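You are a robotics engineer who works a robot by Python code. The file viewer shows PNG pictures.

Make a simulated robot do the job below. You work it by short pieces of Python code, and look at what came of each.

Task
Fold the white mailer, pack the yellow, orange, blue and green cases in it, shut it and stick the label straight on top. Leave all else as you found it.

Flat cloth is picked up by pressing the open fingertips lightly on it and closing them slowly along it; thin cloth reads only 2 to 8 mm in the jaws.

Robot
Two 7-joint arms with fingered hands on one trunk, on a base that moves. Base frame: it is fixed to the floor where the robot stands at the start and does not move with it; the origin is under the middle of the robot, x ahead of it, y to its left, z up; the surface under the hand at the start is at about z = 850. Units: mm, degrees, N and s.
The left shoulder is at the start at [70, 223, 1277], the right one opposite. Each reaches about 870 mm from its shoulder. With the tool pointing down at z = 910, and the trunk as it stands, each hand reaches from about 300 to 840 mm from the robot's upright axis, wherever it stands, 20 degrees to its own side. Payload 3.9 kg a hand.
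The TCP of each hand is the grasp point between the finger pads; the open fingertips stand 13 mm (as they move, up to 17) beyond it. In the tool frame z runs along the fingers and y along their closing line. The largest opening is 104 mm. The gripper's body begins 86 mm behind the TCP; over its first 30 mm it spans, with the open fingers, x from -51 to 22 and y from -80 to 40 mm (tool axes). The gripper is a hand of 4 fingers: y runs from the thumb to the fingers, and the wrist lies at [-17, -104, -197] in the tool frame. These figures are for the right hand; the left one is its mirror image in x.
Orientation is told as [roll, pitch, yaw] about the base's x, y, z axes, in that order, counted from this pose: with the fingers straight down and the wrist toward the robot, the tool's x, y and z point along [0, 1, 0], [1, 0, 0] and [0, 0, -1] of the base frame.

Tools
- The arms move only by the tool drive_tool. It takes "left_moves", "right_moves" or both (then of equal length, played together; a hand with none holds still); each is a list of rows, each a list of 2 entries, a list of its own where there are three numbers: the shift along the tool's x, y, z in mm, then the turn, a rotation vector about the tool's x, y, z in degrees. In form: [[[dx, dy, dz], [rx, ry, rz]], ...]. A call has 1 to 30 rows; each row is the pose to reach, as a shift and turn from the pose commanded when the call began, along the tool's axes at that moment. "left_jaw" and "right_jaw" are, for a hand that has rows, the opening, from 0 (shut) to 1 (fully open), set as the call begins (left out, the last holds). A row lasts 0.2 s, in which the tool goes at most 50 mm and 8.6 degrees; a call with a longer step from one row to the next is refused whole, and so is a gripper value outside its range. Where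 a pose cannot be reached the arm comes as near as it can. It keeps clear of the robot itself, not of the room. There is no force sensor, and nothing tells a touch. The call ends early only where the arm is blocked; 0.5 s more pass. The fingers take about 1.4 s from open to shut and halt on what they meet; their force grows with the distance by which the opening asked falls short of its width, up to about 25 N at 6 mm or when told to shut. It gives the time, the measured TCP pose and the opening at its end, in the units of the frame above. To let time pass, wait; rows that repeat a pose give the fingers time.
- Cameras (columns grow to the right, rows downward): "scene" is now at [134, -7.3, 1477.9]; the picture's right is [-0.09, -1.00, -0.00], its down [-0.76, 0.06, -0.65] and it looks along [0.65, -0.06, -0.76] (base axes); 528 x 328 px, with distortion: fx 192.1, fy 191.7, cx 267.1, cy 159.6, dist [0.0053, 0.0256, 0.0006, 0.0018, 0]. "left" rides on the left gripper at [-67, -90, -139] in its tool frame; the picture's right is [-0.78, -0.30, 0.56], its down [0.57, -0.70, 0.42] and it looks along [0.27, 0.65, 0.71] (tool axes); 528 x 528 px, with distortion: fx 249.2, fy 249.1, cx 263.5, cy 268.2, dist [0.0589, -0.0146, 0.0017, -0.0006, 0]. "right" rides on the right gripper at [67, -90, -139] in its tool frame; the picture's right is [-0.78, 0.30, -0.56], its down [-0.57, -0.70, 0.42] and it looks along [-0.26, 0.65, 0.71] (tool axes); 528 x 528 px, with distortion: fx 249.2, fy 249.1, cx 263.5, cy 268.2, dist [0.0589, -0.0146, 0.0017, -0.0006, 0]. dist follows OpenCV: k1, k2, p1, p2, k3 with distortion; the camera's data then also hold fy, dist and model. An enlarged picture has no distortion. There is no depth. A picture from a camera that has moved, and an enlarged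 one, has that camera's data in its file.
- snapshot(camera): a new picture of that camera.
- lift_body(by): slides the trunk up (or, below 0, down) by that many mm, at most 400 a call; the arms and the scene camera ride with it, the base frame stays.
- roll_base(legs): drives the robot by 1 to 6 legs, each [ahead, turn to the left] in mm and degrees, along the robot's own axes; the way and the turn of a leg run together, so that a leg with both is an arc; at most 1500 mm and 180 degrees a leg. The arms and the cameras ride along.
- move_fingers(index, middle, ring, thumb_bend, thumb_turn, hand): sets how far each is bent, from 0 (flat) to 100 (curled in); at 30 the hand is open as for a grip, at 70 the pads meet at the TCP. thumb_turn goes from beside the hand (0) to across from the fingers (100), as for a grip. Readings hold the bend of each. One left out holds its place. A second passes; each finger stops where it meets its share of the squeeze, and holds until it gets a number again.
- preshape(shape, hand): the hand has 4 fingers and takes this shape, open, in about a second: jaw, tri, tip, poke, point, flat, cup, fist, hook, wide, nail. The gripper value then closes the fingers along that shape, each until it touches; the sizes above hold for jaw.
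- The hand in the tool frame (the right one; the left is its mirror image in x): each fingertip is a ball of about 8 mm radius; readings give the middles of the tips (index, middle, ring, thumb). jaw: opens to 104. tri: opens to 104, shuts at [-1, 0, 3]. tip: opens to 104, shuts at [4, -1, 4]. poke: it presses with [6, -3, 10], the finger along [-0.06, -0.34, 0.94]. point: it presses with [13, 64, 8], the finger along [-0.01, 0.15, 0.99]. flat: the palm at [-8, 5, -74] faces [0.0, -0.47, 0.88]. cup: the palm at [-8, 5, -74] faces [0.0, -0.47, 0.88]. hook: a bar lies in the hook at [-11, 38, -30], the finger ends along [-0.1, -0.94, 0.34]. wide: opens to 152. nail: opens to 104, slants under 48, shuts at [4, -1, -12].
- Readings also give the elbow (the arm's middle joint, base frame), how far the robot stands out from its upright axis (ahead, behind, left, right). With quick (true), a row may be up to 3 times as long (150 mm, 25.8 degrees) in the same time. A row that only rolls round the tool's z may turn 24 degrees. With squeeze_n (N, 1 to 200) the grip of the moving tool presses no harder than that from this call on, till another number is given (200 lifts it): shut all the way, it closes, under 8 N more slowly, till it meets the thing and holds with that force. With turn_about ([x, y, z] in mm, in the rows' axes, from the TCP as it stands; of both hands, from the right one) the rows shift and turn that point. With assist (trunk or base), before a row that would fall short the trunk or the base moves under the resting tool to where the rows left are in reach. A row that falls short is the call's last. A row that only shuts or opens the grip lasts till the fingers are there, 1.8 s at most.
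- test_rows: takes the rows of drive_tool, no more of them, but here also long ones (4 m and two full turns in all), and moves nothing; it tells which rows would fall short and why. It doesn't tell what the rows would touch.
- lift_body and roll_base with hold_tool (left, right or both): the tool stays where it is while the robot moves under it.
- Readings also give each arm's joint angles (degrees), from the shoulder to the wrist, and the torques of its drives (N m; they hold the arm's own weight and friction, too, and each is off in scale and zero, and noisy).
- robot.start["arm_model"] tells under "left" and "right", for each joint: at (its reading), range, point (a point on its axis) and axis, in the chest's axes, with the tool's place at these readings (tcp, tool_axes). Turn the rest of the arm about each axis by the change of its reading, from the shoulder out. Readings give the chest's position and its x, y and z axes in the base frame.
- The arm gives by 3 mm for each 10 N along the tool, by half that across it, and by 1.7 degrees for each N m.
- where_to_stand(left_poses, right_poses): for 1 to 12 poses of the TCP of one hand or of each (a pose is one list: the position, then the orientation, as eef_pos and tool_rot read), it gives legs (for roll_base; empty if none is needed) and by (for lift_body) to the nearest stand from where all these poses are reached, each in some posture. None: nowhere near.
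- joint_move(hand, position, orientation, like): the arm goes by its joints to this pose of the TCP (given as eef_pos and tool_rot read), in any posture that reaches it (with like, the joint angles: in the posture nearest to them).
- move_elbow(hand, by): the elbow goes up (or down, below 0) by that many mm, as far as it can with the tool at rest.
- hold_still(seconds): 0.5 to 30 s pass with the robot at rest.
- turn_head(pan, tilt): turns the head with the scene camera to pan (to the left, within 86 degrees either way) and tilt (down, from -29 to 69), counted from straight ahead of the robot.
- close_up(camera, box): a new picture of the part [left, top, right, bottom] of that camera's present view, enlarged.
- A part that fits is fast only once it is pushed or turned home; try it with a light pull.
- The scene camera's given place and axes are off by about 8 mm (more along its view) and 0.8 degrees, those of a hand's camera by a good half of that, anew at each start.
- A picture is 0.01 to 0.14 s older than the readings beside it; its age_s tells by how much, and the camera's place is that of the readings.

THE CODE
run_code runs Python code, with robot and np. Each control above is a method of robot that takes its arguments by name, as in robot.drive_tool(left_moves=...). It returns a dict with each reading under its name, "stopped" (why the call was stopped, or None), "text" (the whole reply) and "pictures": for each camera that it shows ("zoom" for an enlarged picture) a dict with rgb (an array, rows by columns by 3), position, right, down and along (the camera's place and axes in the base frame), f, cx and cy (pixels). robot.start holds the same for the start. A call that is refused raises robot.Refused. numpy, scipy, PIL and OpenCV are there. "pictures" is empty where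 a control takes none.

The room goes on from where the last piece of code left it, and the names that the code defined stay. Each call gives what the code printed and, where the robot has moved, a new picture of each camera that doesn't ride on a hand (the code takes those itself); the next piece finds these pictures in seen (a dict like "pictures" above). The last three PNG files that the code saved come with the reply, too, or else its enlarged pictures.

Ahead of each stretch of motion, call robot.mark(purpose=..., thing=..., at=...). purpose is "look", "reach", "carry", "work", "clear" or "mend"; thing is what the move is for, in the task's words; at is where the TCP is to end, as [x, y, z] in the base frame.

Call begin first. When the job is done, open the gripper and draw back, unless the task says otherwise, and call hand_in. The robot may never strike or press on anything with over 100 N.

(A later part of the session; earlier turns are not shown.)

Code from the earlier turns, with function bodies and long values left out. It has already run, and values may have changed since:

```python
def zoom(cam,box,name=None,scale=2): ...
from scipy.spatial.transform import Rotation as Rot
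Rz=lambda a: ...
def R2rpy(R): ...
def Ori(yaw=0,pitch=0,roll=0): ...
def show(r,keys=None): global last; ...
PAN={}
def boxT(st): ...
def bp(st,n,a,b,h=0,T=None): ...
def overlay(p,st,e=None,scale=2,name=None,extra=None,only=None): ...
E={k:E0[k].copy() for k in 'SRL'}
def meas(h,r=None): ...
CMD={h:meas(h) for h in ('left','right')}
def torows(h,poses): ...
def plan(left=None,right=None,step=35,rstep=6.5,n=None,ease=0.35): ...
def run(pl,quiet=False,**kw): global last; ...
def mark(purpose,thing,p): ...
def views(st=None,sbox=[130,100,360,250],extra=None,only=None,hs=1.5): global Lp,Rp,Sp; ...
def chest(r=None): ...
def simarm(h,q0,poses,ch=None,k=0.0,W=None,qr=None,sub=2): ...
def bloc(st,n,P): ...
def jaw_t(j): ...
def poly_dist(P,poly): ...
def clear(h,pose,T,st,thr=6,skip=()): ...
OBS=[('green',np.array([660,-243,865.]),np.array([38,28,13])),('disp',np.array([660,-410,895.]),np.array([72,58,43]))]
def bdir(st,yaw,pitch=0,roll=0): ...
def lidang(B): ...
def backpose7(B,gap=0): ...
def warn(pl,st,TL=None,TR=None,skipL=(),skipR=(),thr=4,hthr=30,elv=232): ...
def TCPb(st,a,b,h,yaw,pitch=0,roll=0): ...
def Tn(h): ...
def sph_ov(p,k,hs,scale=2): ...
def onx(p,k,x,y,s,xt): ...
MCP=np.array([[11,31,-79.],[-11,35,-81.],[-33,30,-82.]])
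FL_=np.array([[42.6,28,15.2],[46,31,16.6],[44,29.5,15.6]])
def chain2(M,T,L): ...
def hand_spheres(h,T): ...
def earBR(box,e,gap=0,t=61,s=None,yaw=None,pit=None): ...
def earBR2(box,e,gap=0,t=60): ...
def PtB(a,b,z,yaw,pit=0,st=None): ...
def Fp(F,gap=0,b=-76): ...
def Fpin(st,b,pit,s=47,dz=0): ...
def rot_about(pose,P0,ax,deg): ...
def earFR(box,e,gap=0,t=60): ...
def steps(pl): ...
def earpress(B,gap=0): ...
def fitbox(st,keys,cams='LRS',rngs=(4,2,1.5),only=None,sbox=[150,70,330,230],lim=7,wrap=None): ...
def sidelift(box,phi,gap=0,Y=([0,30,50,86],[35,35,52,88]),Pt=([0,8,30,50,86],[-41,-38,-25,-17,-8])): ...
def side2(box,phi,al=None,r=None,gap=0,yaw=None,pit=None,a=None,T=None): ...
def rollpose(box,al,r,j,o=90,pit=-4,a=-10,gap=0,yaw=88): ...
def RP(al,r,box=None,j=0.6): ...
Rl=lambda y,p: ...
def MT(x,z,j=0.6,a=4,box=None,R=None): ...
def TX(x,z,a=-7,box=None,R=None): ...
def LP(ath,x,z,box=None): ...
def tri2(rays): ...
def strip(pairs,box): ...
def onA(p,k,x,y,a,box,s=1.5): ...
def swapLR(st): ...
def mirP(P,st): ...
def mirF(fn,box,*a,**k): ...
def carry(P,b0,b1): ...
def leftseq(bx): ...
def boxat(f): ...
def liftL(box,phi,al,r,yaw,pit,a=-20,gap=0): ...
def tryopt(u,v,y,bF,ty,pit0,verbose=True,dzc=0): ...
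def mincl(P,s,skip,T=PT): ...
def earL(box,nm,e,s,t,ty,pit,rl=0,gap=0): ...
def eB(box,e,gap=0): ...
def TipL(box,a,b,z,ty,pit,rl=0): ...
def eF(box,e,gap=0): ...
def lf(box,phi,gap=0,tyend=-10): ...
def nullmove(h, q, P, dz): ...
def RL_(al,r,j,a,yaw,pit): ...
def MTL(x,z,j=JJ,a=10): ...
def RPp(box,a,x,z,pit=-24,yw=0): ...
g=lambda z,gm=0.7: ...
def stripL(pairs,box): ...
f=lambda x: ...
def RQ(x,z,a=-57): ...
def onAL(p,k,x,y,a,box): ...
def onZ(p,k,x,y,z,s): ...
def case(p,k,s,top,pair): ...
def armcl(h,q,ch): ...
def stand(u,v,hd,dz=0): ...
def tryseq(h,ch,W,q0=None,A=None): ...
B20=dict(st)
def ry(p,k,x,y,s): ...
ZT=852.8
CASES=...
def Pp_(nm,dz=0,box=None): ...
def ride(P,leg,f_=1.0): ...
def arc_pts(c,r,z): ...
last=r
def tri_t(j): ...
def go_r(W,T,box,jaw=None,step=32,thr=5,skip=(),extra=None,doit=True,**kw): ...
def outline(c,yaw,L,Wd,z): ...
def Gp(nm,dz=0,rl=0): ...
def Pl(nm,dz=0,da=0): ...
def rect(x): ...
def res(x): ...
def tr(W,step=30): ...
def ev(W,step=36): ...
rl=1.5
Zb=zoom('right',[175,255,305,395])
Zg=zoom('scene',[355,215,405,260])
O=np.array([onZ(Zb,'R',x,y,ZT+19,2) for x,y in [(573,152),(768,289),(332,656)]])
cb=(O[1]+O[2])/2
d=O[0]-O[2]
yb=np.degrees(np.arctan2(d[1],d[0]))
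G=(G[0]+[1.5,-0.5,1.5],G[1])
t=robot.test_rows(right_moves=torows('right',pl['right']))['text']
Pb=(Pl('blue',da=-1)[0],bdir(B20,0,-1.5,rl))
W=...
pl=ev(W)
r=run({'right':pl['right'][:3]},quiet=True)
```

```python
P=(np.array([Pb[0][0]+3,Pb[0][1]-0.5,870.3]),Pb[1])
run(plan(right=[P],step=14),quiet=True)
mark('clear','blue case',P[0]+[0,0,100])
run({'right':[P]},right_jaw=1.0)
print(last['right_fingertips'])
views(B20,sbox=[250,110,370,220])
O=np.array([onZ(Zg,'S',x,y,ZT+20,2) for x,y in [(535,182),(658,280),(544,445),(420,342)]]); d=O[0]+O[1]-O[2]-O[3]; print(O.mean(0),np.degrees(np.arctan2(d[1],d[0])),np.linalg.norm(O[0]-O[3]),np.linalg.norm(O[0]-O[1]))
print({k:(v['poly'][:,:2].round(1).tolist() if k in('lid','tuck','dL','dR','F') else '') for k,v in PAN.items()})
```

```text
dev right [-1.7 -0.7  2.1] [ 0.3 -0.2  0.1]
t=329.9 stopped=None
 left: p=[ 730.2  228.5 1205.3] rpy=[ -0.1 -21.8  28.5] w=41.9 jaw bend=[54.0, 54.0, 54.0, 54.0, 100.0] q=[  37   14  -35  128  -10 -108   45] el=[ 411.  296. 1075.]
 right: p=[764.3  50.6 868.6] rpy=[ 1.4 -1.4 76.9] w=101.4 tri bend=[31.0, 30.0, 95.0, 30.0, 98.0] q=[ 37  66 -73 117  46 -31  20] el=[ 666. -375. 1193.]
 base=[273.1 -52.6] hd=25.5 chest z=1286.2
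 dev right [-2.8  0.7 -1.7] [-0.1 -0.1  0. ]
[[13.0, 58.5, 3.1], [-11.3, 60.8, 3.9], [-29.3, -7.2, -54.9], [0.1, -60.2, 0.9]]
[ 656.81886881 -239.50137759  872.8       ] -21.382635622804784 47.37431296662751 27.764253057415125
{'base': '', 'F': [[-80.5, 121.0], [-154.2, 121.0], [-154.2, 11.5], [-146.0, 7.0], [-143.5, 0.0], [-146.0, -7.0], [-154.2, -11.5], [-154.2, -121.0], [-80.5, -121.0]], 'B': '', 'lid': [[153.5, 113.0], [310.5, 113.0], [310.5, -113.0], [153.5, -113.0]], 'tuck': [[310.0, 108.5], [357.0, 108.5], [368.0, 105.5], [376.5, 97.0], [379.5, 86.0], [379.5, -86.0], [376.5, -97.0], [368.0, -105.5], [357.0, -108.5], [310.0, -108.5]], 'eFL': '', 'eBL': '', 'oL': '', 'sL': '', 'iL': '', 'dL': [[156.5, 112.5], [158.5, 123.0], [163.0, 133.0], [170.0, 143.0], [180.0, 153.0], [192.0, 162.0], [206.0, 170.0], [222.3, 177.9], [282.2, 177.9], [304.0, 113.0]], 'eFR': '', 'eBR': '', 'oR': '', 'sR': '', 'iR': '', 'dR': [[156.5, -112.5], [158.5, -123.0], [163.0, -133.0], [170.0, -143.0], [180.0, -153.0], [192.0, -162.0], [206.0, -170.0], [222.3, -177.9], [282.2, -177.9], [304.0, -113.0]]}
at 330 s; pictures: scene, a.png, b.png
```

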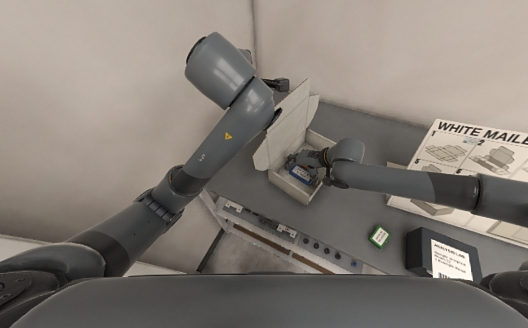

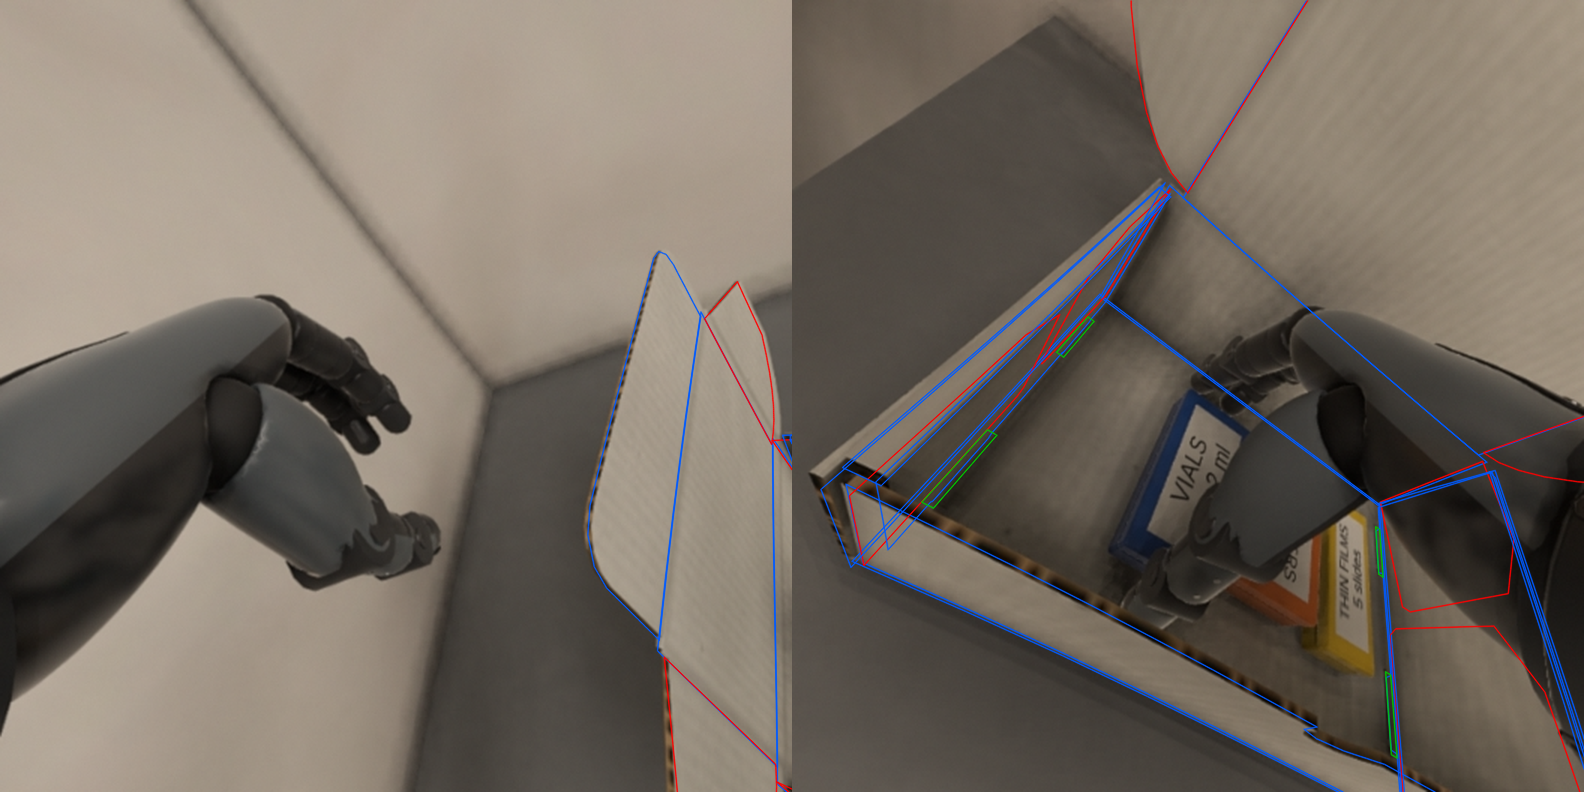

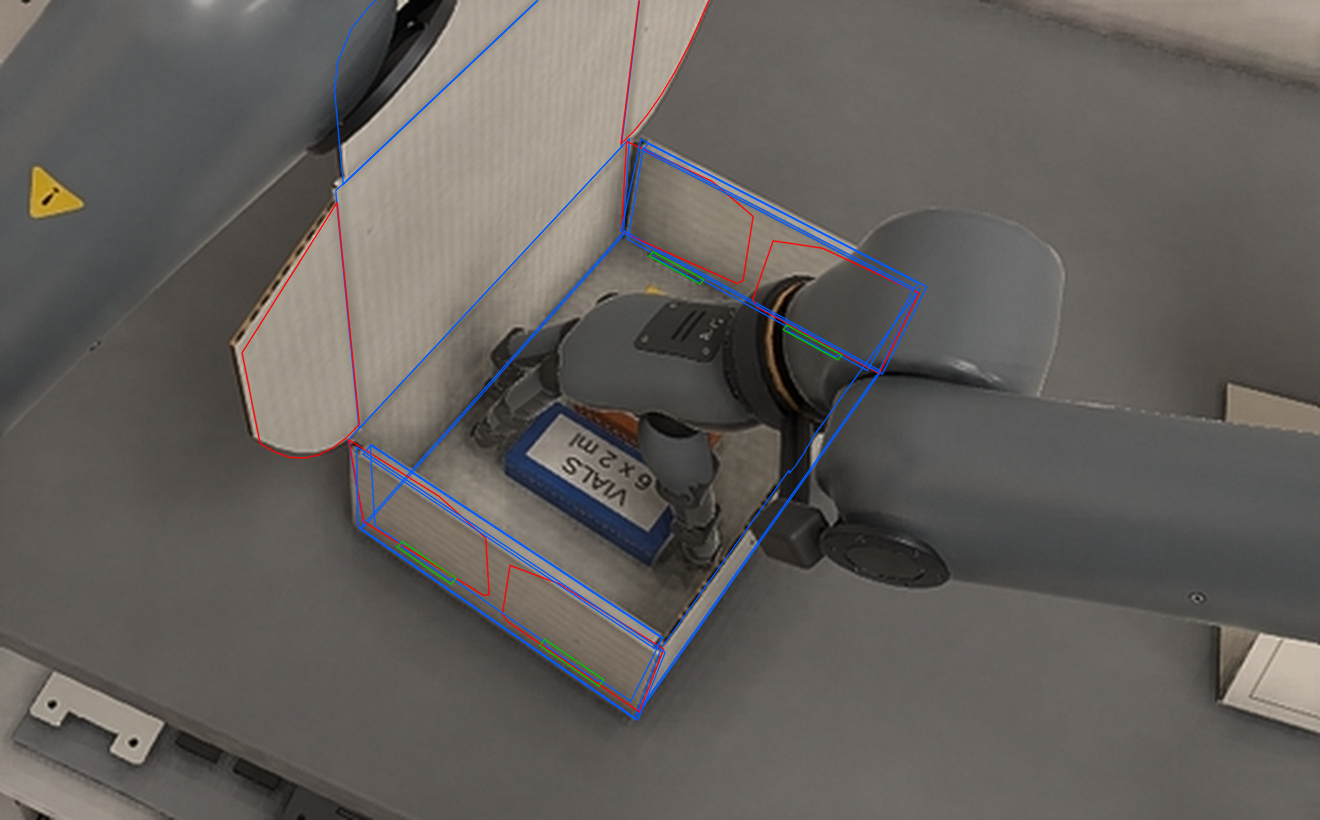

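```python
CASES['green'].update(c=np.array([656.8,-239.5]),yaw=-21.4,L=58)
OBS[:]=[o for o in OBS if o[0]!='green']
for k in ('eBL','oL','iL','B'): print(k,PAN[k]['poly'][:,:2].round(1).tolist())
q0=last['right_joint angles']
for dz in (0,60,120):
  for pt in (-1.5,6):
    G=(np.array([*CASES['green']['c'],ZT+13.7]),Ori(-21.4,pt))
    W=[(P[0]+[0,0,60],P[1]),(P[0]+[-2,-14,108],Ori(72,-1.5)),(np.array([725,-110,975.]),Ori(25,pt)),(G[0]+[8,20,70],Ori(-15,pt)),(G[0]+[0,0,35],G[1]),G]
    pl=plan(right=W,step=36,rstep=7.5); c,Rc=chest()
    o=simarm('right',q0,pl['right'],ch=(c+[0,0,dz],Rc),k=0.01,sub=1)
    print(dz,pt,len(o),'err',round(max(x[2] for x in o)),o[-1][0].round(),o[-1][1].round(),'q4max',round(max(x[0][3] for x in o)),'q1min',round(min(x[0][0] for x in o)),'q2',round(min(x[0][1] for x in o)),round(max(x[0][1] for x in o)))
    if dz==0: print(robot.test_rows(right_moves=torows('right',pl['right'][:30]))['text'].split('\n')[0][:400])
```

```text
eBL [[83.0, 120.7], [83.0, 194.0], [87.0, 197.4], [136.6, 197.4], [148.8, 172.5], [152.0, 120.7]]
oL [[-81.8, 123.3], [-81.8, 198.5], [81.8, 198.5], [81.8, 123.3]]
iL [[-77.5, 204.3], [-74.7, 277.1], [-58.0, 277.1], [-57.0, 280.0], [-28.0, 280.0], [-27.0, 277.1], [27.0, 277.1], [28.0, 280.0], [57.0, 280.0], [58.0, 277.1], [74.7, 277.1], [77.5, 204.3]]
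B [[80.0, 121.0], [153.5, 121.0], [153.5, -121.0], [80.0, -121.0]]
0 -1.5 20 err 134 [-14.  91. -63. 142. -15. -77. 137.] [ 540. -493. 1267.] q4max 144 q1min -14 q2 68 120
right hand would fall short: row 11, 12, 13, 14, 15, 16, 17, 18, 19, 20 (row 11: the arm would meet the robot's body; short by 24.0 mm and 7.0 degrees; another posture of the arm reaches the last pose; with assist the robot looks for a place from which the rows are in reach)
0 6 20 err 151 [ -6.  99. -68. 144.  -5. -68. 138.] [ 559. -485. 1303.] q4max 144 q1min -6 q2 68 125
right hand would fall short: row 12, 13, 14, 15, 16, 17, 18, 19, 20 (row 12: the arm would meet the robot's body; short by 13.0 mm and 4.0 degrees; another posture of the arm reaches the last pose; with assist the robot looks for a place from which the rows are in reach)
60 -1.5 20 err 1 [-30.  70. -47. 129. -23. -72. 124.] [ 464. -495. 1244.] q4max 144 q1min -33 q2 62 88
60 6 20 err 18 [-22.  80. -53. 132. -10. -68. 128.] [ 510. -496. 1279.] q4max 144 q1min -23 q2 62 95
120 -1.5 20 err 0 [-36.  48. -37. 114. -32. -63. 111.] [ 384. -460. 1239.] q4max 132 q1min -40 q2 48 70
120 6 20 err 0 [-30.  60. -42. 118. -17. -63. 114.] [ 438. -479. 1265.] q4max 135 q1min -33 q2 55 75
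at 330 s; pictures: scene
```

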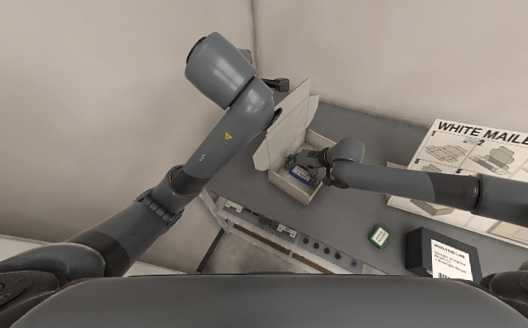

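```python
print(MCP,FL_)
print({k:v for k,v in robot.start.items() if 'trunk' in k or 'lift' in k or 'chest' in k})
print([l for l in robot.start['text'].split('\n') if 'trunk' in l.lower()][:5])
for j in (0.3,0.6,1.0): print(j,[np.round(x) for x in chain2(MCP[0],jaw_t(j)[0],FL_[0])])
```

```text
[[ 11.  31. -79.]
 [-11.  35. -81.]
 [-33.  30. -82.]] [[42.6 28.  15.2]
 [46.  31.  16.6]
 [44.  29.5 15.6]]
{'trunk travel left (down, up)': [-730.0, 210.0], 'chest position': [1.1, -0.4, 1277.4], 'chest axes': [[1.0, 0.0, -0.0001], [0.0, 1.0, 0.0001], [0.0001, -0.0001, 1.0]]}
['trunk travel left (down, up): [-730.0, 210.0]']
0.3 [array([ 10.,  37., -37.]), array([  9.,  31., -10.])]
0.6 [array([ 10.,  45., -39.]), array([ 10.,  44., -11.])]
1.0 [array([ 12.,  45., -39.]), array([ 12.,  55., -12.])]
at 330 s; pictures: none, as the robot has not moved
```

```python
def stt(lam,th,tk=0,box=None,thR=None):
    s=dict(box or B20); s['lid']=lam+90-s['B']; s['dL']=th; s['dR']=th if thR is None else thR; s['tuck']=tk; return s
mx=np.array([-1,1,1])
def flapP(h,lam,th,s_=108,box=None,gap=0,out=0,T=None):
    st=stt(lam,th,box=box); k=st['scale']; f=np.clip((th-5)/94,0,1); hc=58-8*f+out
    if h=='right':
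        T=tri_t(0.6) if T is None else T; R=bdir(st,-42+42*min(1,f*1.3),0,ROLLR*min(1,f*1.3)); off=T[0]
        c=bp(st,'dR',153.5+s_/k,-(112.5+hc/k),-(9.25+gap)/k)
    else:
        T=tri_t(1.0) if T is None else T; R=bdir(st,-135+33*min(1,f*1.1),PITL); off=T[1]*mx
        c=bp(st,'dL',153.5+s_/k,(112.5+hc/k),-(9.25+gap)/k)
    return (c-R@off,R)
ROLLR=28; PITL=-22
print((Ori(0,0,28)@[0,0,-100]).round())
seq=[(-3,6),(4,20),(8,40),(10,60),(11,80),(12,99),(25,99),(40,99),(52,99)]
for ROLLR in (28,-28):
  print('roll',ROLLR)
  for lam,th in seq:
    print(lam,th,'R',flapP('right',lam,th)[0].round(),clear('right',flapP('right',lam,th),tri_t(0.6),stt(lam,th),10))
for lam,th in seq:
    print(lam,th,'L',flapP('left',lam,th)[0].round(),clear('left',flapP('left',lam,th),tri_t(1.0),stt(lam,th),10))
```

```text
[  0. -47.  88.]
roll 28
-3 6 R [ 964.   68. 1039.] {'dR': 'idx3:0'}
4 20 R [ 960.   39. 1037.] {'dR': 'idx3:0'}
8 40 R [ 954.   13. 1032.] {'dR': 'idx3:0'}
10 60 R [ 945.   -2. 1027.] {'dR': 'idx3:0'}
11 80 R [ 934.   -7. 1023.] {'dR': 'idx3:0'}
12 99 R [ 917.   -6. 1021.] {'dR': 'idx3:0'}
25 99 R [ 912.  -25. 1003.] {'dR': 'idx3:0'}
40 99 R [909. -41. 976.] {'dR': 'idx3:0'}
52 99 R [907. -49. 953.] {'oR': 'mid3:7', 'sR': 'mid3:8', 'dR': 'idx3:0'}
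roll -28
-3 6 R [ 964.   68. 1039.] {'dR': 'idx3:0'}
4 20 R [ 960.   40. 1039.] {'dR': 'idx3:0'}
8 40 R [ 953.   14. 1037.] {'dR': 'idx3:0'}
10 60 R [ 943.   -1. 1034.] {'dR': 'idx1:-7'}
11 80 R [ 930.   -6. 1032.] {'dR': 'idx2:-10'}
12 99 R [ 913.   -5. 1031.] {'dR': 'idx2:-10'}
25 99 R [ 909.  -24. 1012.] {'lid': 'mid1:5', 'tuck': 'mid1:5', 'dR': 'idx2:-10'}
40 99 R [905. -41. 986.] {'lid': 'mid1:-8', 'tuck': 'palm:-15', 'dR': 'mid1:-11'}
52 99 R [903. -48. 962.] {'lid': 'idx1:-11', 'tuck': 'palm:-17', 'dR': 'mid1:-11'}
-3 6 L [ 614.  220. 1017.] {'dL': 'mid2:-1'}
4 20 L [ 606.  189. 1016.] {'dL': 'mid3:0'}
8 40 L [ 604.  157. 1012.] {'dL': 'mid3:0'}
10 60 L [ 610.  131. 1009.] {'dL': 'mid3:0'}
11 80 L [ 621.  111. 1006.] {'dL': 'mid3:0'}
12 99 L [ 636.  101. 1005.] {'dL': 'mid2:-0'}
25 99 L [631.  82. 986.] {'dL': 'mid2:-1'}
40 99 L [628.  65. 960.] {'dL': 'mid2:-1'}
52 99 L [626.  58. 936.] {'dL': 'mid2:-1'}
at 330 s; pictures: none, as the robot has not moved
```

```python
ROLLR=28
def tuckP(lam,tk,b=0,box=None,gap=0,d=None,T=None,rl=None,pt=5):
    st=stt(lam,90,tk,box=box); k=st['scale']; f=np.clip(tk/104,0,1); d=59.4-14*f if d is None else d
    T=tri_t(1.0) if T is None else T; rl=-28*f if rl is None else rl
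    R=bdir(st,-90,0,0)@np.eye(3); R=Rot.from_rotvec(np.radians(SG*-rl)*(Rz(st['yaw']-90)@[1,0,0])).as_matrix()@bdir(st,-90,pt,0)
    c=bp(st,'tuck',310+d/k,b,-(9.25+gap)/k); return (c-R@T[0],R)
SG=1
seq3=[(52,0),(54,20),(56,45),(59,70),(61,90),(62,104),(71,100)]
for lam,tk in seq3:
    Pq=tuckP(lam,tk); print(lam,tk,Pq[0].round(),R2rpy(Pq[1]).round(),clear('right',Pq,tri_t(1.0),stt(lam,90,tk),10),'tip',bloc(B20,bp(stt(lam,90,tk),'tuck',379.5,0)).round(1))
def stopP(box=None,b=10,z=58,gap=0,yaw=-90,pt=-10,rl=-15,T=None):
    st=box or B20; T=tri_t(1.0) if T is None else T; R=bdir(st,yaw,pt,rl); c=bp(st,'B',80.5+z,b,-(9.25+gap)/1.013); return (c-R@(T[0]*mx),R)
print(stopP()[0].round(),clear('left',stopP(),tri_t(1.0),stt(52,90),12))
for nm,ch in [('now+110',stand(273.1,-52.6,25.5,110)),('now',stand(273.1,-52.6,25.5,0)),('now+50',stand(273.1,-52.6,25.5,50))]:
    print(nm)
    Pg=Pl('green')
    tryseq('right',ch,[('green',Pg,tri_t(.6)),('up',(Pg[0]+[0,0,110],Pg[1]),tri_t(.6))]+[(f'f{l},{t}',flapP('right',l,t),tri_t(.6)) for l,t in seq[::2]]+[('over',(tuckP(52,0)[0]+[0,0,30],tuckP(52,0)[1]),tri_t(1))]+[(f't{l},{t}',tuckP(l,t),tri_t(1)) for l,t in seq3[::2]])
    tryseq('left',ch,[(f'f{l},{t}',flapP('left',l,t),tri_t(1)) for l,t in seq[::2]]+[('stop',stopP(),tri_t(1))])
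```

```text
Traceback (most recent call last):
  File "code246", line 10, in <module>
    Pq=tuckP(lam,tk); print(lam,tk,Pq[0].round(),R2rpy(Pq[1]).round(),clear('right',Pq,tri_t(1.0),stt(lam,90,tk),10),'tip',bloc(B20,bp(stt(lam,90,tk),'tuck',379.5,0)).round(1))
                                                                                                                           ~~~~^^^^^^^^^^^^^^^^^^^^^^^^^^^^^^^^^^^^^^^
TypeError: bloc() missing 1 required positional argument: 'P'
at 330 s; pictures: none, as the robot has not moved
```

```python
for lam,tk in seq3:
    Pq=tuckP(lam,tk); print(lam,tk,Pq[0].round(),R2rpy(Pq[1]).round(),clear('right',Pq,tri_t(1.0),stt(lam,90,tk),10),'tip',bloc(B20,'base',bp(stt(lam,90,tk),'tuck',379.5,0)).round(1))
def stopP(box=None,b=10,z=58,gap=0,yaw=-90,pt=-10,rl=-15,T=None):
    st=box or B20; T=tri_t(1.0) if T is None else T; R=bdir(st,yaw,pt,rl); c=bp(st,'B',80.5+z,b,-(9.25+gap)/1.013); return (c-R@(T[0]*mx),R)
print(stopP()[0].round(),clear('left',stopP(),tri_t(1.0),stt(52,90),12))
for nm,ch in [('now+110',stand(273.1,-52.6,25.5,110)),('now',stand(273.1,-52.6,25.5,0))]:
    print(nm)
    Pg=Pl('green')
    tryseq('right',ch,[('green',Pg,tri_t(.6)),('up',(Pg[0]+[0,0,110],Pg[1]),tri_t(.6))]+[(f'f{l},{t}',flapP('right',l,t),tri_t(.6)) for l,t in seq[::2]]+[('over',(tuckP(52,0)[0]+[0,0,30],tuckP(52,0)[1]),tri_t(1))]+[(f't{l},{t}',tuckP(l,t),tri_t(1)) for l,t in seq3[::2]])
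    tryseq('left',ch,[(f'f{l},{t}',flapP('left',l,t),tri_t(1)) for l,t in seq[::2]]+[('stop',stopP(),tri_t(1))])
```

```text
52 0 [ 722.  -30. 1077.] [ -0.   5. -13.] {'tuck': 'idx3:0'} tip [[-89.9   0.  210.7]]
54 20 [ 718.  -44. 1052.] [  5.   5. -13.] {'tuck': 'mid3:-1'} tip [[-105.     0.   182.6]]
56 45 [ 717.  -50. 1020.] [ 12.   5. -12.] {'tuck': 'idx3:0'} tip [[-109.2    0.   145.7]]
59 70 [718. -45. 988.] [ 19.   5. -11.] {'tuck': 'idx3:0'} tip [[-99.    0.  108.4]]
61 90 [721. -34. 970.] [ 24.   5. -11.] {'tuck': 'idx3:0'} tip [[-81.2  -0.   86.9]]
62 104 [723. -25. 962.] [ 28.   4. -11.] {'tuck': 'idx3:0'} tip [[-65.6   0.   78. ]]
71 100 [722. -31. 937.] [ 27.   4. -11.] {'F': 'idx3:6', 'tuck': 'idx3:0', 'eFL': 'th3:10', 'oL': 'th3:6', 'sL': 'th3:9', 'iL': 'th3:9'} tip [[-69.4  -0.   54.4]]
[757. 165. 901.] {'B': 'idx3:0', 'lid': 'idx2:1'}
now+110
   green   q=[ 23  50 -72 103  24 -27  25] el=[ 624. -351. 1215.] e=0 sheet(arm)=(np.float64(198.0), array([ 706.,  -48., 1062.])) None
   up      q=[ 29  62 -69 122  31 -37  27] el=[ 647. -379. 1270.] e=0 sheet(arm)=(np.float64(229.0), array([ 706.,  -48., 1172.])) None
   f-3,6   q=[ 44  49 -56  89  39 -52  44] el=[ 693. -295. 1273.] e=0 sheet(arm)=(np.float64(174.0), array([ 889.,   -7., 1235.])) None
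   f8,40   q=[ 42  59 -51  86  86 -44  -2] el=[ 689. -336. 1300.] e=0 sheet(arm)=(np.float64(107.0), array([ 946., -108., 1219.])) None
   f11,80  q=[ 49  46 -44  55 111 -72 -42] el=[ 707. -272. 1290.] e=0 sheet(arm)=(np.float64(80.0), array([1014., -133., 1189.])) None
   f25,99  q=[ 43  50 -43  63 111 -70 -41] el=[ 693. -301. 1278.] e=0 sheet(arm)=(np.float64(53.0), array([ 993., -151., 1168.])) None
   f52,99  q=[ 40  46 -42  55 111 -70 -49] el=[ 686. -292. 1259.] e=0 sheet(arm)=(np.float64(10.0), array([ 987., -175., 1118.])) None
   over    q=[  26   58  -54  143   24 -110  110] el=[ 643. -371. 1256.] e=0 sheet(arm)=(np.float64(266.0), array([ 633.,  -26., 1312.])) None
   t52,0   q=[  24   58  -58  140   19 -107  110] el=[ 635. -374. 1248.] e=0 sheet(arm)=(np.float64(269.0), array([ 633.,  -26., 1282.])) None
   t56,45  q=[  9  67 -59 139   3 -82 118] el=[ 587. -431. 1263.] e=0 sheet(arm)=(np.float64(297.0), array([ 619.,  -88., 1217.])) None
   t61,90  q=[  1  64 -60 128 -12 -63 128] el=[ 557. -439. 1246.] e=0 sheet(arm)=(np.float64(263.0), array([ 614., -111., 1150.])) None
   t71,100 q=[ -1  60 -60 121 -18 -57 131] el=[ 543. -434. 1229.] e=0 sheet(arm)=(np.float64(246.0), array([ 612., -116., 1112.])) None
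   f-3,6   q=[  4  52 -27 119  95 -53 -59] el=[ 189.  396. 1209.] e=0 sheet(arm)=(np.float64(659.0), array([ 537.,  373., 1160.])) None
   f8,40   q=[ -4  50 -36 131  63 -38 -33] el=[ 154.  370. 1194.] e=0 sheet(arm)=(np.float64(609.0), array([ 495.,  289., 1155.])) None
   f11,80  q=[-14  31 -42 130  23 -40 -11] el=[ 137.  274. 1141.] e=0 sheet(arm)=(np.float64(554.0), array([ 481.,  209., 1149.])) None
   f25,99  q=[-17  22 -46 124  11 -38  -9] el=[ 140.  225. 1126.] e=0 sheet(arm)=(np.float64(516.0), array([ 484.,  169., 1129.])) None
   f52,99  q=[-19  18 -48 115   8 -30 -10] el=[ 138.  205. 1124.] e=0 sheet(arm)=(np.float64(487.0), array([ 479.,  145., 1079.])) None
   stop    q=[ 13  17 -38  88  39 -41  -4] el=[ 296.  275. 1126.] e=0 sheet(arm)=(np.float64(497.0), array([ 641.,  261., 1065.])) None
now
   green   q=[ 30  63 -71 122  31 -37  29] el=[ 651. -378. 1166.] e=0 sheet(arm)=(np.float64(179.0), array([ 706.,  -48., 1062.])) None
   up      q=[ 39  73 -64 136  45 -44  30] el=[ 667. -392. 1228.] e=0 sheet(arm)=(np.float64(213.0), array([ 706.,  -48., 1172.])) None
   f-3,6   q=[ 54  59 -57  99  51 -60  46] el=[ 712. -311. 1228.] e=0 sheet(arm)=(np.float64(150.0), array([ 889.,   -7., 1235.])) None
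   f8,40   q=[ 48  67 -48  94  90 -52   5] el=[ 694. -355. 1240.] e=0 sheet(arm)=(np.float64(96.0), array([ 946., -108., 1219.])) None
   f11,80  q=[ 52  57 -42  70 114 -76 -29] el=[ 711. -309. 1221.] e=0 sheet(arm)=(np.float64(57.0), array([1014., -133., 1189.])) None
   f25,99  q=[ 46  61 -40  77 115 -73 -29] el=[ 697. -337. 1213.] e=0 sheet(arm)=(np.float64(36.0), array([ 993., -151., 1168.])) None
   f52,99  q=[ 41  59 -40  75 114 -71 -35] el=[ 687. -343. 1194.] e=0 sheet(arm)=(np.float64(-4.0), array([ 987., -175., 1118.])) None
   over    q=[  46   70  -46  144   55 -114  118] el=[ 686. -371. 1244.] e=46 sheet(arm)=(np.float64(223.0), array([ 680.,  -24., 1305.])) None
   t52,0   q=[  42   69  -50  144   47 -113  117] el=[ 680. -372. 1224.] e=41 sheet(arm)=(np.float64(218.0), array([ 672.,  -24., 1271.])) None
   t56,45  q=[ 19  82 -49 144  25 -89 121] el=[ 617. -444. 1237.] e=92 sheet(arm)=(np.float64(231.0), array([ 677., -104., 1187.])) None
   t61,90  q=[  7  77 -54 144   3 -72 128] el=[ 588. -455. 1203.] e=28 sheet(arm)=(np.float64(245.0), array([ 627., -116., 1137.])) None
   t71,100 q=[  4  73 -56 141  -5 -67 130] el=[ 575. -454. 1181.] e=0 sheet(arm)=(np.float64(246.0), array([ 612., -116., 1112.])) None
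   f-3,6   q=[  2  40  -9 130  88 -73 -44] el=[ 198.  362. 1064.] e=0 sheet(arm)=(np.float64(659.0), array([ 537.,  373., 1160.])) None
   f8,40   q=[ -6  38 -21 143  61 -61 -25] el=[ 161.  332. 1052.] e=0 sheet(arm)=(np.float64(609.0), array([ 495.,  289., 1155.])) None
   f11,80  q=[-10  28 -38 144  23 -58  -5] el=[ 161.  274. 1023.] e=2 sheet(arm)=(np.float64(553.0), array([ 481.,  209., 1148.])) None
   f25,99  q=[-12  22 -46 139   9 -56  -1] el=[ 164.  241. 1012.] e=0 sheet(arm)=(np.float64(516.0), array([ 484.,  169., 1129.])) None
   f52,99  q=[-16  21 -50 132   3 -47  -2] el=[ 146.  224. 1014.] e=0 sheet(arm)=(np.float64(487.0), array([ 479.,  145., 1079.])) None
   stop    q=[ 13  18 -33 105  35 -57   4] el=[ 294.  281. 1018.] e=0 sheet(arm)=(np.float64(497.0), array([ 641.,  261., 1065.])) None
at 330 s; pictures: none, as the robot has not moved
```

```python
def minc(h,Pq,T,st,skip=()):
    N_,C,Rr_=hand_spheres(h,T); C=Pq[0]+C@Pq[1].T; TT=boxT(st); best=(1e9,'')
    keep=np.array([n not in skip for n in N_]); 
    for n in ('lid','tuck','dL','dR','oL','oR','sL','sR','B','F'):
        R,t=TT[n]; d=poly_dist((C-t)@np.linalg.inv(R).T,PAN[n]['poly'])*st['scale']-Rr_; d=np.where(keep,d,1e9); k=d.argmin()
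        if d[k]<best[0]: best=(round(d[k],1),n+':'+N_[k])
    return best
def shcl(p):
    A_,B_,D_=np.array([785,-255,851.]),np.array([932,-241,1115.]),np.array([816,-668,857.])
    e1=(B_-A_)/np.linalg.norm(B_-A_); e2=(D_-A_)/np.linalg.norm(D_-A_); Q=p-A_
    return np.linalg.norm(p-(A_+np.clip(Q@e1,0,303)*e1+np.clip(Q@e2,0,415)*e2))-62
st=stt(52,99); c=bp(st,'dR',153.5+108/1.013,-(112.5+50/1.013),-9.25/1.013)
for j in (0.3,0.6):
  T=tri_t(j); out=[]
  for yw in (-40,-30,-20,-10,0):
    for pt in (-10,0,10,20,30):
      for rl_ in (5,10,15,20,28):
        R=bdir(st,yw,pt,rl_); Pq=(c-R@T[0],R); w=Pq[0]+R@[-17,-104,-197]
        m=minc('right',Pq,T,st,('idx3','idx2')); m2=minc('right',Pq,T,st,('idx3',))
        out.append((min(m[0]*4,shcl(w),m2[0]*12+10),yw,pt,rl_,m,m2[0],round(shcl(w)),w.round()))
  for o in sorted(out,key=lambda x:-x[0])[:10]: print(j,o[1:])
```

```text
0.3 (-10, 30, 20, (np.float64(8.8), 'dR:idx1'), np.float64(2.2), 131, array([ 983.,  -64., 1174.]))
0.3 (-20, 30, 20, (np.float64(8.6), 'tuck:th1'), np.float64(4.3), 117, array([ 972.,  -76., 1174.]))
0.3 (-10, 30, 28, (np.float64(8.4), 'oR:mid3'), np.float64(4.0), 119, array([1002.,  -80., 1161.]))
0.3 (-20, 20, 20, (np.float64(8.3), 'tuck:th1'), np.float64(3.7), 82, array([ 951., -108., 1167.]))
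0.3 (0, 30, 28, (np.float64(8.8), 'oR:mid3'), np.float64(1.9), 139, array([1013.,  -62., 1161.]))
0.3 (-20, 30, 28, (np.float64(8.0), 'oR:mid3'), np.float64(6.0), 100, array([ 988.,  -96., 1161.]))
0.3 (-10, 20, 28, (np.float64(7.9), 'oR:mid3'), np.float64(3.7), 83, array([ 988., -113., 1153.]))
0.3 (-10, 20, 20, (np.float64(7.8), 'dR:idx1'), np.float64(1.9), 93, array([ 968.,  -99., 1167.]))
0.3 (-30, 30, 28, (np.float64(7.7), 'oR:mid3'), np.float64(7.6), 83, array([ 972., -109., 1161.]))
0.3 (-40, 30, 28, (np.float64(7.6), 'oR:mid3'), np.float64(7.6), 70, array([ 953., -119., 1161.]))
0.6 (-10, 30, 20, (np.float64(8.9), 'dR:idx1'), np.float64(2.4), 120, array([ 978.,  -77., 1181.]))
0.6 (0, 30, 28, (np.float64(8.6), 'oR:mid3'), np.float64(2.5), 128, array([1011.,  -76., 1168.]))
0.6 (-10, 30, 28, (np.float64(8.1), 'oR:mid3'), np.float64(4.3), 108, array([ 998.,  -93., 1168.]))
0.6 (-10, 20, 20, (np.float64(8.0), 'dR:idx1'), np.float64(2.1), 81, array([ 963., -113., 1172.]))
0.6 (0, 20, 28, (np.float64(7.9), 'oR:mid3'), np.float64(2.4), 91, array([1003., -112., 1158.]))
0.6 (-20, 10, 20, (np.float64(7.6), 'tuck:th1'), np.float64(2.8), 36, array([ 924., -152., 1156.]))
0.6 (-20, 30, 28, (np.float64(7.5), 'oR:mid3'), np.float64(5.9), 89, array([ 981., -108., 1168.]))
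0.6 (-10, 20, 28, (np.float64(7.5), 'oR:mid3'), np.float64(4.0), 70, array([ 983., -127., 1158.]))
0.6 (0, 10, 28, (np.float64(7.5), 'oR:mid3'), np.float64(2.5), 55, array([ 995., -145., 1141.]))
0.6 (-10, 10, 20, (np.float64(7.2), 'dR:idx1'), np.float64(1.7), 42, array([ 949., -147., 1156.]))
at 330 s; pictures: none, as the robot has not moved
```

```python
JF=0.4
def flapP(h,lam,th,s_=108,box=None,gap=0,out=0,T=None,y0=-36,y1=-18,pt=20,rl=20):
    st=stt(lam,th,box=box); k=st['scale']; f=np.clip((th-5)/94,0,1); hc=58-9*f+out
    T=tri_t(JF) if T is None else T; sg=1 if h=='right' else -1
    R=bdir(st,sg*(y0+(y1-y0)*f),pt,sg*rl); off=T[0]*(1 if sg>0 else mx)
    c=bp(st,'dR' if sg>0 else 'dL',153.5+s_/k,-sg*(112.5+hc/k),-(9.25+gap)/k)
    return (c-R@off,R)
for lam,th in seq:
    Pq=flapP('right',lam,th); tp=bloc(stt(lam,th),'dR',Pq[0]+tri_t(JF)@Pq[1].T)
    print(lam,th,clear('right',Pq,tri_t(JF),stt(lam,th),8,),minc('right',Pq,tri_t(JF),stt(lam,th),('idx3',)),tp[[0,1,3]].round().tolist())
Lp0=(np.array([577,-375.5,928.]),Ori(0,-65)); Lpre=(Lp0[0]+[-45,0,10],Lp0[1])
Lpl=(bp(B20,'base',-50,0,0)+[0,0,100],bdir(B20,0,-65))
Gg=Gp('green')
for nm,ch in [('200',stand(200,-80,21,0)),('170',stand(170,-93,19,0))]:
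    print(nm)
    Pg=Pl('green')
    tryseq('right',ch,[('gup',(Gg[0]+[0,0,80],Gg[1]),tri_t(.6)),('G',Gg,tri_t(.6)),('gup',(Gg[0]+[20,50,110],Gg[1]),tri_t(.6)),('green',Pg,tri_t(.6)),('up',(Pg[0]+[0,0,110],Pg[1]),tri_t(.6))]+[(f'f{l},{t}',flapP('right',l,t),tri_t(.6)) for l,t in seq[::2]]+[('over',(tuckP(52,0)[0]+[0,0,30],tuckP(52,0)[1]),tri_t(1))]+[(f't{l},{t}',tuckP(l,t),tri_t(1)) for l,t in seq3[::2]]+[('mid',(np.array([620,-330,1020.]),Ori(0,-20)),tri_t(.4)),('lpre',Lpre,tri_t(.4)),('lab',Lp0,tri_t(.4)),('mid',(np.array([660,-250,1030.]),Ori(30,-60)),tri_t(.4)),('lpl',Lpl,tri_t(0))])
    tryseq('left',ch,[(f'f{l},{t}',flapP('left',l,t),tri_t(1)) for l,t in seq[::2]]+[('stop',stopP(yaw=-50),tri_t(1))])
```

```text
260.0, -165.0, -9.0], [255.0, -182.0, -17.0], [287.0, -199.0, 29.0]]
11 80 {'dR': 'idx3:0'} (np.float64(7.7), 'dR:idx2') [[260.0, -163.0, -9.0], [255.0, -176.0, -23.0], [288.0, -209.0, 11.0]]
12 99 {'dR': 'idx3:0'} (np.float64(3.7), 'dR:idx2') [[260.0, -161.0, -9.0], [255.0, -167.0, -27.0], [289.0, -211.0, -8.0]]
25 99 {'dR': 'idx3:0'} (np.float64(3.5), 'dR:idx2') [[260.0, -161.0, -9.0], [257.0, -168.0, -27.0], [299.0, -204.0, -7.0]]
40 99 {'dR': 'idx3:0'} (np.float64(3.4), 'dR:idx2') [[260.0, -161.0, -9.0], [260.0, -169.0, -27.0], [309.0, -192.0, -5.0]]
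52 99 {'dR': 'idx3:0'} (np.float64(3.4), 'dR:idx2') [[260.0, -161.0, -9.0], [262.0, -169.0, -27.0], [314.0, -182.0, -4.0]]
200
   gup     q=[-16  77 -32 144   5 -86 107] el=[ 421. -532. 1207.] e=13 sheet(arm)=(np.float64(278.0), array([ 555., -219., 1134.])) None
   G       q=[-13  69 -43 133  -6 -80 109] el=[ 412. -517. 1162.] e=0 sheet(arm)=(np.float64(248.0), array([ 549., -215., 1060.])) None
   gup     q=[ -1  65 -36 144   8 -99 100] el=[ 455. -493. 1147.] e=0 sheet(arm)=(np.float64(292.0), array([ 569., -165., 1170.])) None
   green   q=[ 41  51 -70 106  50 -38  12] el=[ 589. -366. 1154.] e=0 sheet(arm)=(np.float64(197.0), array([ 706.,  -48., 1062.])) None
   up      q=[ 48  59 -63 118  59 -47  15] el=[ 604. -383. 1204.] e=0 sheet(arm)=(np.float64(230.0), array([ 706.,  -48., 1172.])) None
   f-3,6   q=[  21  131   16    2   97 -115 -110] el=[ 412. -465. 1484.] e=1046 sheet(arm)=(np.float64(529.0), array([ 416., -775., 1654.])) None
   f8,40   q=[ 16  -3  82   2 -86 115  84] el=[ 430. -241. 1008.] e=403 sheet(arm)=(np.float64(251.0), array([ 524., -228.,  679.])) None
   f11,80  q=[  78  -23   55  144 -164  115  138] el=[ 528.  -26. 1222.] e=528 sheet(arm)=(np.float64(399.0), array([ 529., -250., 1486.])) None
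   f25,99  q=[  64   16   32   30 -164   95  140] el=[ 628. -194. 1200.] e=13 sheet(arm)=(np.float64(126.0), array([ 958.,  -89., 1223.])) None
   f52,99  q=[  58   17   28   31 -163   92  138] el=[ 620. -209. 1173.] e=0 sheet(arm)=(np.float64(80.0), array([ 952., -111., 1169.])) None
   over    q=[  20    4   -4  137 -164  115  172] el=[ 472. -225. 1025.] e=109 sheet(arm)=(np.float64(297.0), array([ 555.,  -71., 1324.])) None
   t52,0   q=[  15    3   -4  137 -164  114  172] el=[ 445. -232. 1014.] e=110 sheet(arm)=(np.float64(315.0), array([ 564.,  -77., 1300.])) None
   t56,45  q=[  -8  -18    2  143 -164   91  172] el=[ 308. -184. 1009.] e=127 sheet(arm)=(np.float64(345.0), array([ 557., -131., 1244.])) None
   t61,90  q=[ -15  -23    7  133 -164   74  172] el=[ 274. -173. 1019.] e=67 sheet(arm)=(np.float64(281.0), array([ 586., -140., 1164.])) None
   t71,100 q=[ -16  -23    9  127 -164   67  172] el=[ 269. -176. 1019.] e=42 sheet(arm)=(np.float64(251.0), array([ 598., -145., 1123.])) None
   mid     q=[ -52  -12   37  144 -132   52  155] el=[ 128. -272. 1084.] e=47 sheet(arm)=(np.float64(372.0), array([ 455., -363., 1139.])) None
   lpre    q=[-64 -23  16 111 -25  57  30] el=[ 100. -209. 1124.] e=3 sheet(arm)=(np.float64(426.0), array([ 312., -399.,  929.])) None
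   lab     q=[-56 -22  17 110 -24  51  28] el=[ 120. -216. 1099.] e=0 sheet(arm)=(np.float64(382.0), array([ 355., -392.,  916.])) None
   mid     q=[-54   8   7 127 -35  32  51] el=[ 137. -359. 1096.] e=0 sheet(arm)=(np.float64(306.0), array([ 476., -376., 1038.])) None
   lpl     q=[  6  29 -21  72 -27  54  55] el=[ 449. -360. 1032.] e=0 sheet(arm)=(np.float64(14.0), array([ 754., -227.,  943.])) wr6:18
   f-3,6   q=[  16  -23  -24  103  -46 -115  111] el=[ 316.   65. 1041.] e=17 sheet(arm)=(np.float64(426.0), array([ 593.,   89., 1243.])) None
   f8,40   q=[  13  -23  -33  103  -44 -115  113] el=[ 302.   58. 1037.] e=16 sheet(arm)=(np.float64(402.0), array([ 582.,   43., 1236.])) None
   f11,80  q=[  15  -23  -35  100  -38 -115  112] el=[ 312.   59. 1041.] e=10 sheet(arm)=(np.float64(378.0), array([ 595.,   21., 1233.])) None
   f25,99  q=[  15  -23  -38   96  -35 -113  114] el=[ 311.   58. 1041.] e=4 sheet(arm)=(np.float64(354.0), array([ 601.,   -2., 1216.])) None
   f52,99  q=[  10  -22  -43   92  -35 -107  120] el=[ 289.   53. 1033.] e=0 sheet(arm)=(np.float64(326.0), array([ 595.,  -28., 1169.])) None
   stop    q=[ 18  14 -45  94 -12 -60  67] el=[ 277.  233. 1020.] e=0 sheet(arm)=(np.float64(394.0), array([ 603.,  122., 1066.])) None
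170
   gup     q=[ -4  71 -37 140   8 -89 102] el=[ 404. -531. 1172.] e=0 sheet(arm)=(np.float64(287.0), array([ 549., -215., 1140.])) None
   G       q=[ -4  64 -46 128  -2 -81 104] el=[ 395. -516. 1139.] e=0 sheet(arm)=(np.float64(248.0), array([ 549., -215., 1060.])) None
   gup     q=[   8   59  -40  137   10 -100   96] el=[ 441. -486. 1128.] e=0 sheet(arm)=(np.float64(292.0), array([ 569., -165., 1170.])) None
   green   q=[ 46  45 -70  97  57 -38   5] el=[ 564. -356. 1153.] e=0 sheet(arm)=(np.float64(202.0), array([ 706.,  -48., 1062.])) None
   up      q=[ 52  52 -63 109  64 -48   9] el=[ 579. -375. 1199.] e=0 sheet(arm)=(np.float64(236.0), array([ 706.,  -48., 1172.])) None
   f-3,6   q=[106 -22 -56   2  97 -83 -39] el=[ 441.   -1. 1321.] e=417 sheet(arm)=(np.float64(516.0), array([ 676.,  261., 1304.])) None
   f8,40   q=[ 86  13 -57   2  95 -78 -25] el=[ 583. -133. 1289.] e=78 sheet(arm)=(np.float64(144.0), array([ 926.,  -72., 1234.])) None
   f11,80  q=[ -66  147   25   70 -164   16  172] el=[ 530. -400. 1413.] e=505 sheet(arm)=(np.float64(102.0), array([ 812., -421., 1214.])) None
   f25,99  q=[-66 147 147 144 164 115 172] el=[ 507. -391. 1459.] e=827 sheet(arm)=(np.float64(492.0), array([ 315., -103., 1506.])) None
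   f52,99  q=[-66 147 147 144 164 115 172] el=[ 507. -391. 1459.] e=860 sheet(arm)=(np.float64(492.0), array([ 315., -103., 1506.])) None
   over    q=[-66 147 127 122 164 115 172] el=[ 513. -385. 1454.] e=586 sheet(arm)=(np.float64(483.0), array([ 460.,  -51., 1540.])) None
   t52,0   q=[-66 147 123 116 161 115 172] el=[ 515. -384. 1452.] e=614 sheet(arm)=(np.float64(481.0), array([ 506.,  -48., 1549.])) None
   t56,45  q=[-66 147  72 120   3 115  75] el=[ 528. -384. 1430.] e=455 sheet(arm)=(np.float64(415.0), array([ 573.,  -46., 1362.])) None
   t61,90  q=[ 150  -23  147  144 -149   25   57] el=[ 372.  -12. 1451.] e=544 sheet(arm)=(np.float64(414.0), array([ 540., -305., 1379.])) None
   t71,100 q=[ 112  -23  147  144 -162   74  105] el=[ 476.  -19. 1322.] e=402 sheet(arm)=(np.float64(344.0), array([ 547., -349., 1247.])) None
   mid     q=[  91  -23  147  144 -155   89   77] el=[ 493.  -41. 1236.] e=117 sheet(arm)=(np.float64(357.0), array([ 501., -383., 1188.])) None
   lpre    q=[ 46 -23 147 107 -92 111  61] el=[ 425. -119. 1069.] e=65 sheet(arm)=(np.float64(379.0), array([ 344., -429.,  946.])) None
   lab     q=[ 49 -23 147 104 -97 107  58] el=[ 433. -114. 1077.] e=45 sheet(arm)=(np.float64(365.0), array([ 376., -417.,  930.])) None
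   mid     q=[  70  -23  147  124 -124  115   66] el=[ 479.  -74. 1150.] e=70 sheet(arm)=(np.float64(317.0), array([ 474., -404., 1055.])) None
   lpl     q=[  64  -19  125   65 -163  112   49] el=[ 493. -101. 1132.] e=0 sheet(arm)=(np.float64(14.0), array([ 754., -227.,  943.])) wr6:18
   f-3,6   q=[  22  -23  -18   99  -43 -115  112] el=[ 313.   55. 1050.] e=8 sheet(arm)=(np.float64(426.0), array([ 593.,   86., 1247.])) None
   f8,40   q=[  18  -23  -26  100  -42 -115  112] el=[ 299.   49. 1044.] e=11 sheet(arm)=(np.float64(402.0), array([ 583.,   43., 1240.])) None
   f11,80  q=[  21  -23  -28   96  -37 -114  111] el=[ 308.   50. 1049.] e=5 sheet(arm)=(np.float64(378.0), array([ 595.,   19., 1236.])) None
   f25,99  q=[  20  -23  -31   93  -34 -111  113] el=[ 305.   48. 1048.] e=3 sheet(arm)=(np.float64(354.0), array([ 601.,   -2., 1217.])) None
   f52,99  q=[  15  -23  -36   89  -34 -105  118] el=[ 284.   42. 1039.] e=0 sheet(arm)=(np.float64(326.0), array([ 595.,  -28., 1169.])) None
   stop    q=[ 20  12 -40  90 -11 -58  64] el=[ 271.  213. 1024.] e=0 sheet(arm)=(np.float64(394.0), array([ 603.,  122., 1066.])) None
at 330 s; pictures: none, as the robot has not moved
```

```python
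mark('clear','blue case',P[0]+[0,0,115])
show(robot.lift_body(by=115))
for h in CMD: CMD[h]=(CMD[h][0]+[0,0,115],CMD[h][1])
print([(meas(h)[0]-CMD[h][0]).round(1) for h in CMD])
G=Gp('green'); p0=CMD['right'][0]
W=[(np.array([735,-70,980.]),Ori(42,-1.5)),(G[0]+[18,50,85],Ori(-8,-1.5)),(G[0]+[0,0,40],G[1])]
pl=ev(W+[G]); print(robot.test_rows(right_moves=torows('right',pl['right'][:30]))['text'].split('\n')[0][:400])
for p,R in pl['right']:
    c=clear('right',(p,R),tri_t(0.8),B20,14)
    if c: print(p.round(),c)
```

```text
t=331.9 stopped=None
 left: p=[ 731.8  229.6 1319.7] rpy=[  0.  -21.8  28.5] w=41.9 jaw bend=[54.0, 54.0, 54.0, 54.0, 100.0] q=[  37   14  -35  128  -10 -108   44] el=[ 410.  296. 1189.]
 right: p=[765.   49.6 983.9] rpy=[ 1.4 -1.3 76.9] w=103.1 tri bend=[31.0, 30.0, 95.0, 30.0, 98.0] q=[ 38  66 -73 117  46 -30  20] el=[ 670. -375. 1305.]
 base=[273.1 -52.6] hd=25.5 chest z=1399.6
[array([ 1.4,  0.1, -1. ]), array([-2.2, -0.2, -1.4])]
17 [215, 227, 239, 251, 261, 270, 276, 279, 277, 270, 259, 248] [-35.  52. -39. 116. -30. -64. 113.] [ 398. -467. 1241.] 0
every row is in reach
[ 657. -240.  866.] {'table': 'th3:3', 'disp': 'rng1:18'}
at 332 s; pictures: scene
```

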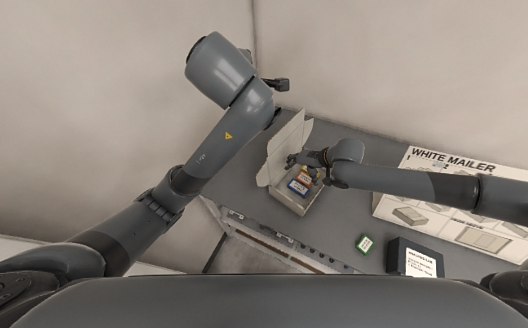

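```python
mark('reach','green case',G[0])
pl=ev(W); run(pl,right_jaw=0.74)
ex=[outline(CASES['green']['c'],-21.4,58,40,ZT+20),outline(CASES['green']['c'],-21.4,58,40,ZT)]
Zg2=zoom('right',[165,270,305,410]); z=dict(Zg2); z['rgb']=np.clip((Zg2['rgb']/Zg2['rgb'].max())**0.8*255,0,255).astype(np.uint8)
overlay(z,None,E['R'],2,'a.png',extra=ex)
```

```text
16 [205, 215, 226, 239, 250, 260, 269, 275, 279, 278, 273, 268] [-38.  56. -36. 125. -28. -68. 112.] [ 399. -480. 1263.] 0
t=335.6 stopped=None
 left: p=[ 730.6  227.6 1320.1] rpy=[ -0.1 -21.8  28.5] w=41.9 jaw bend=[54.0, 54.0, 54.0, 54.0, 100.0] q=[  37   14  -35  128  -10 -108   44] el=[ 410.  296. 1189.]
 right: p=[ 654.5 -241.4  904.1] rpy=[  0.2  -1.3 -21.4] w=79.4 tri bend=[40.0, 40.0, 95.0, 39.0, 99.0] q=[-36  60 -39 125 -27 -68 115] el=[ 415. -486. 1269.]
 base=[273.1 -52.6] hd=25.5 chest z=1399.9
 dev right [-2.3 -1.9 -2.4] [0.3 0.1 0. ]
at 336 s; pictures: scene, a.png
```

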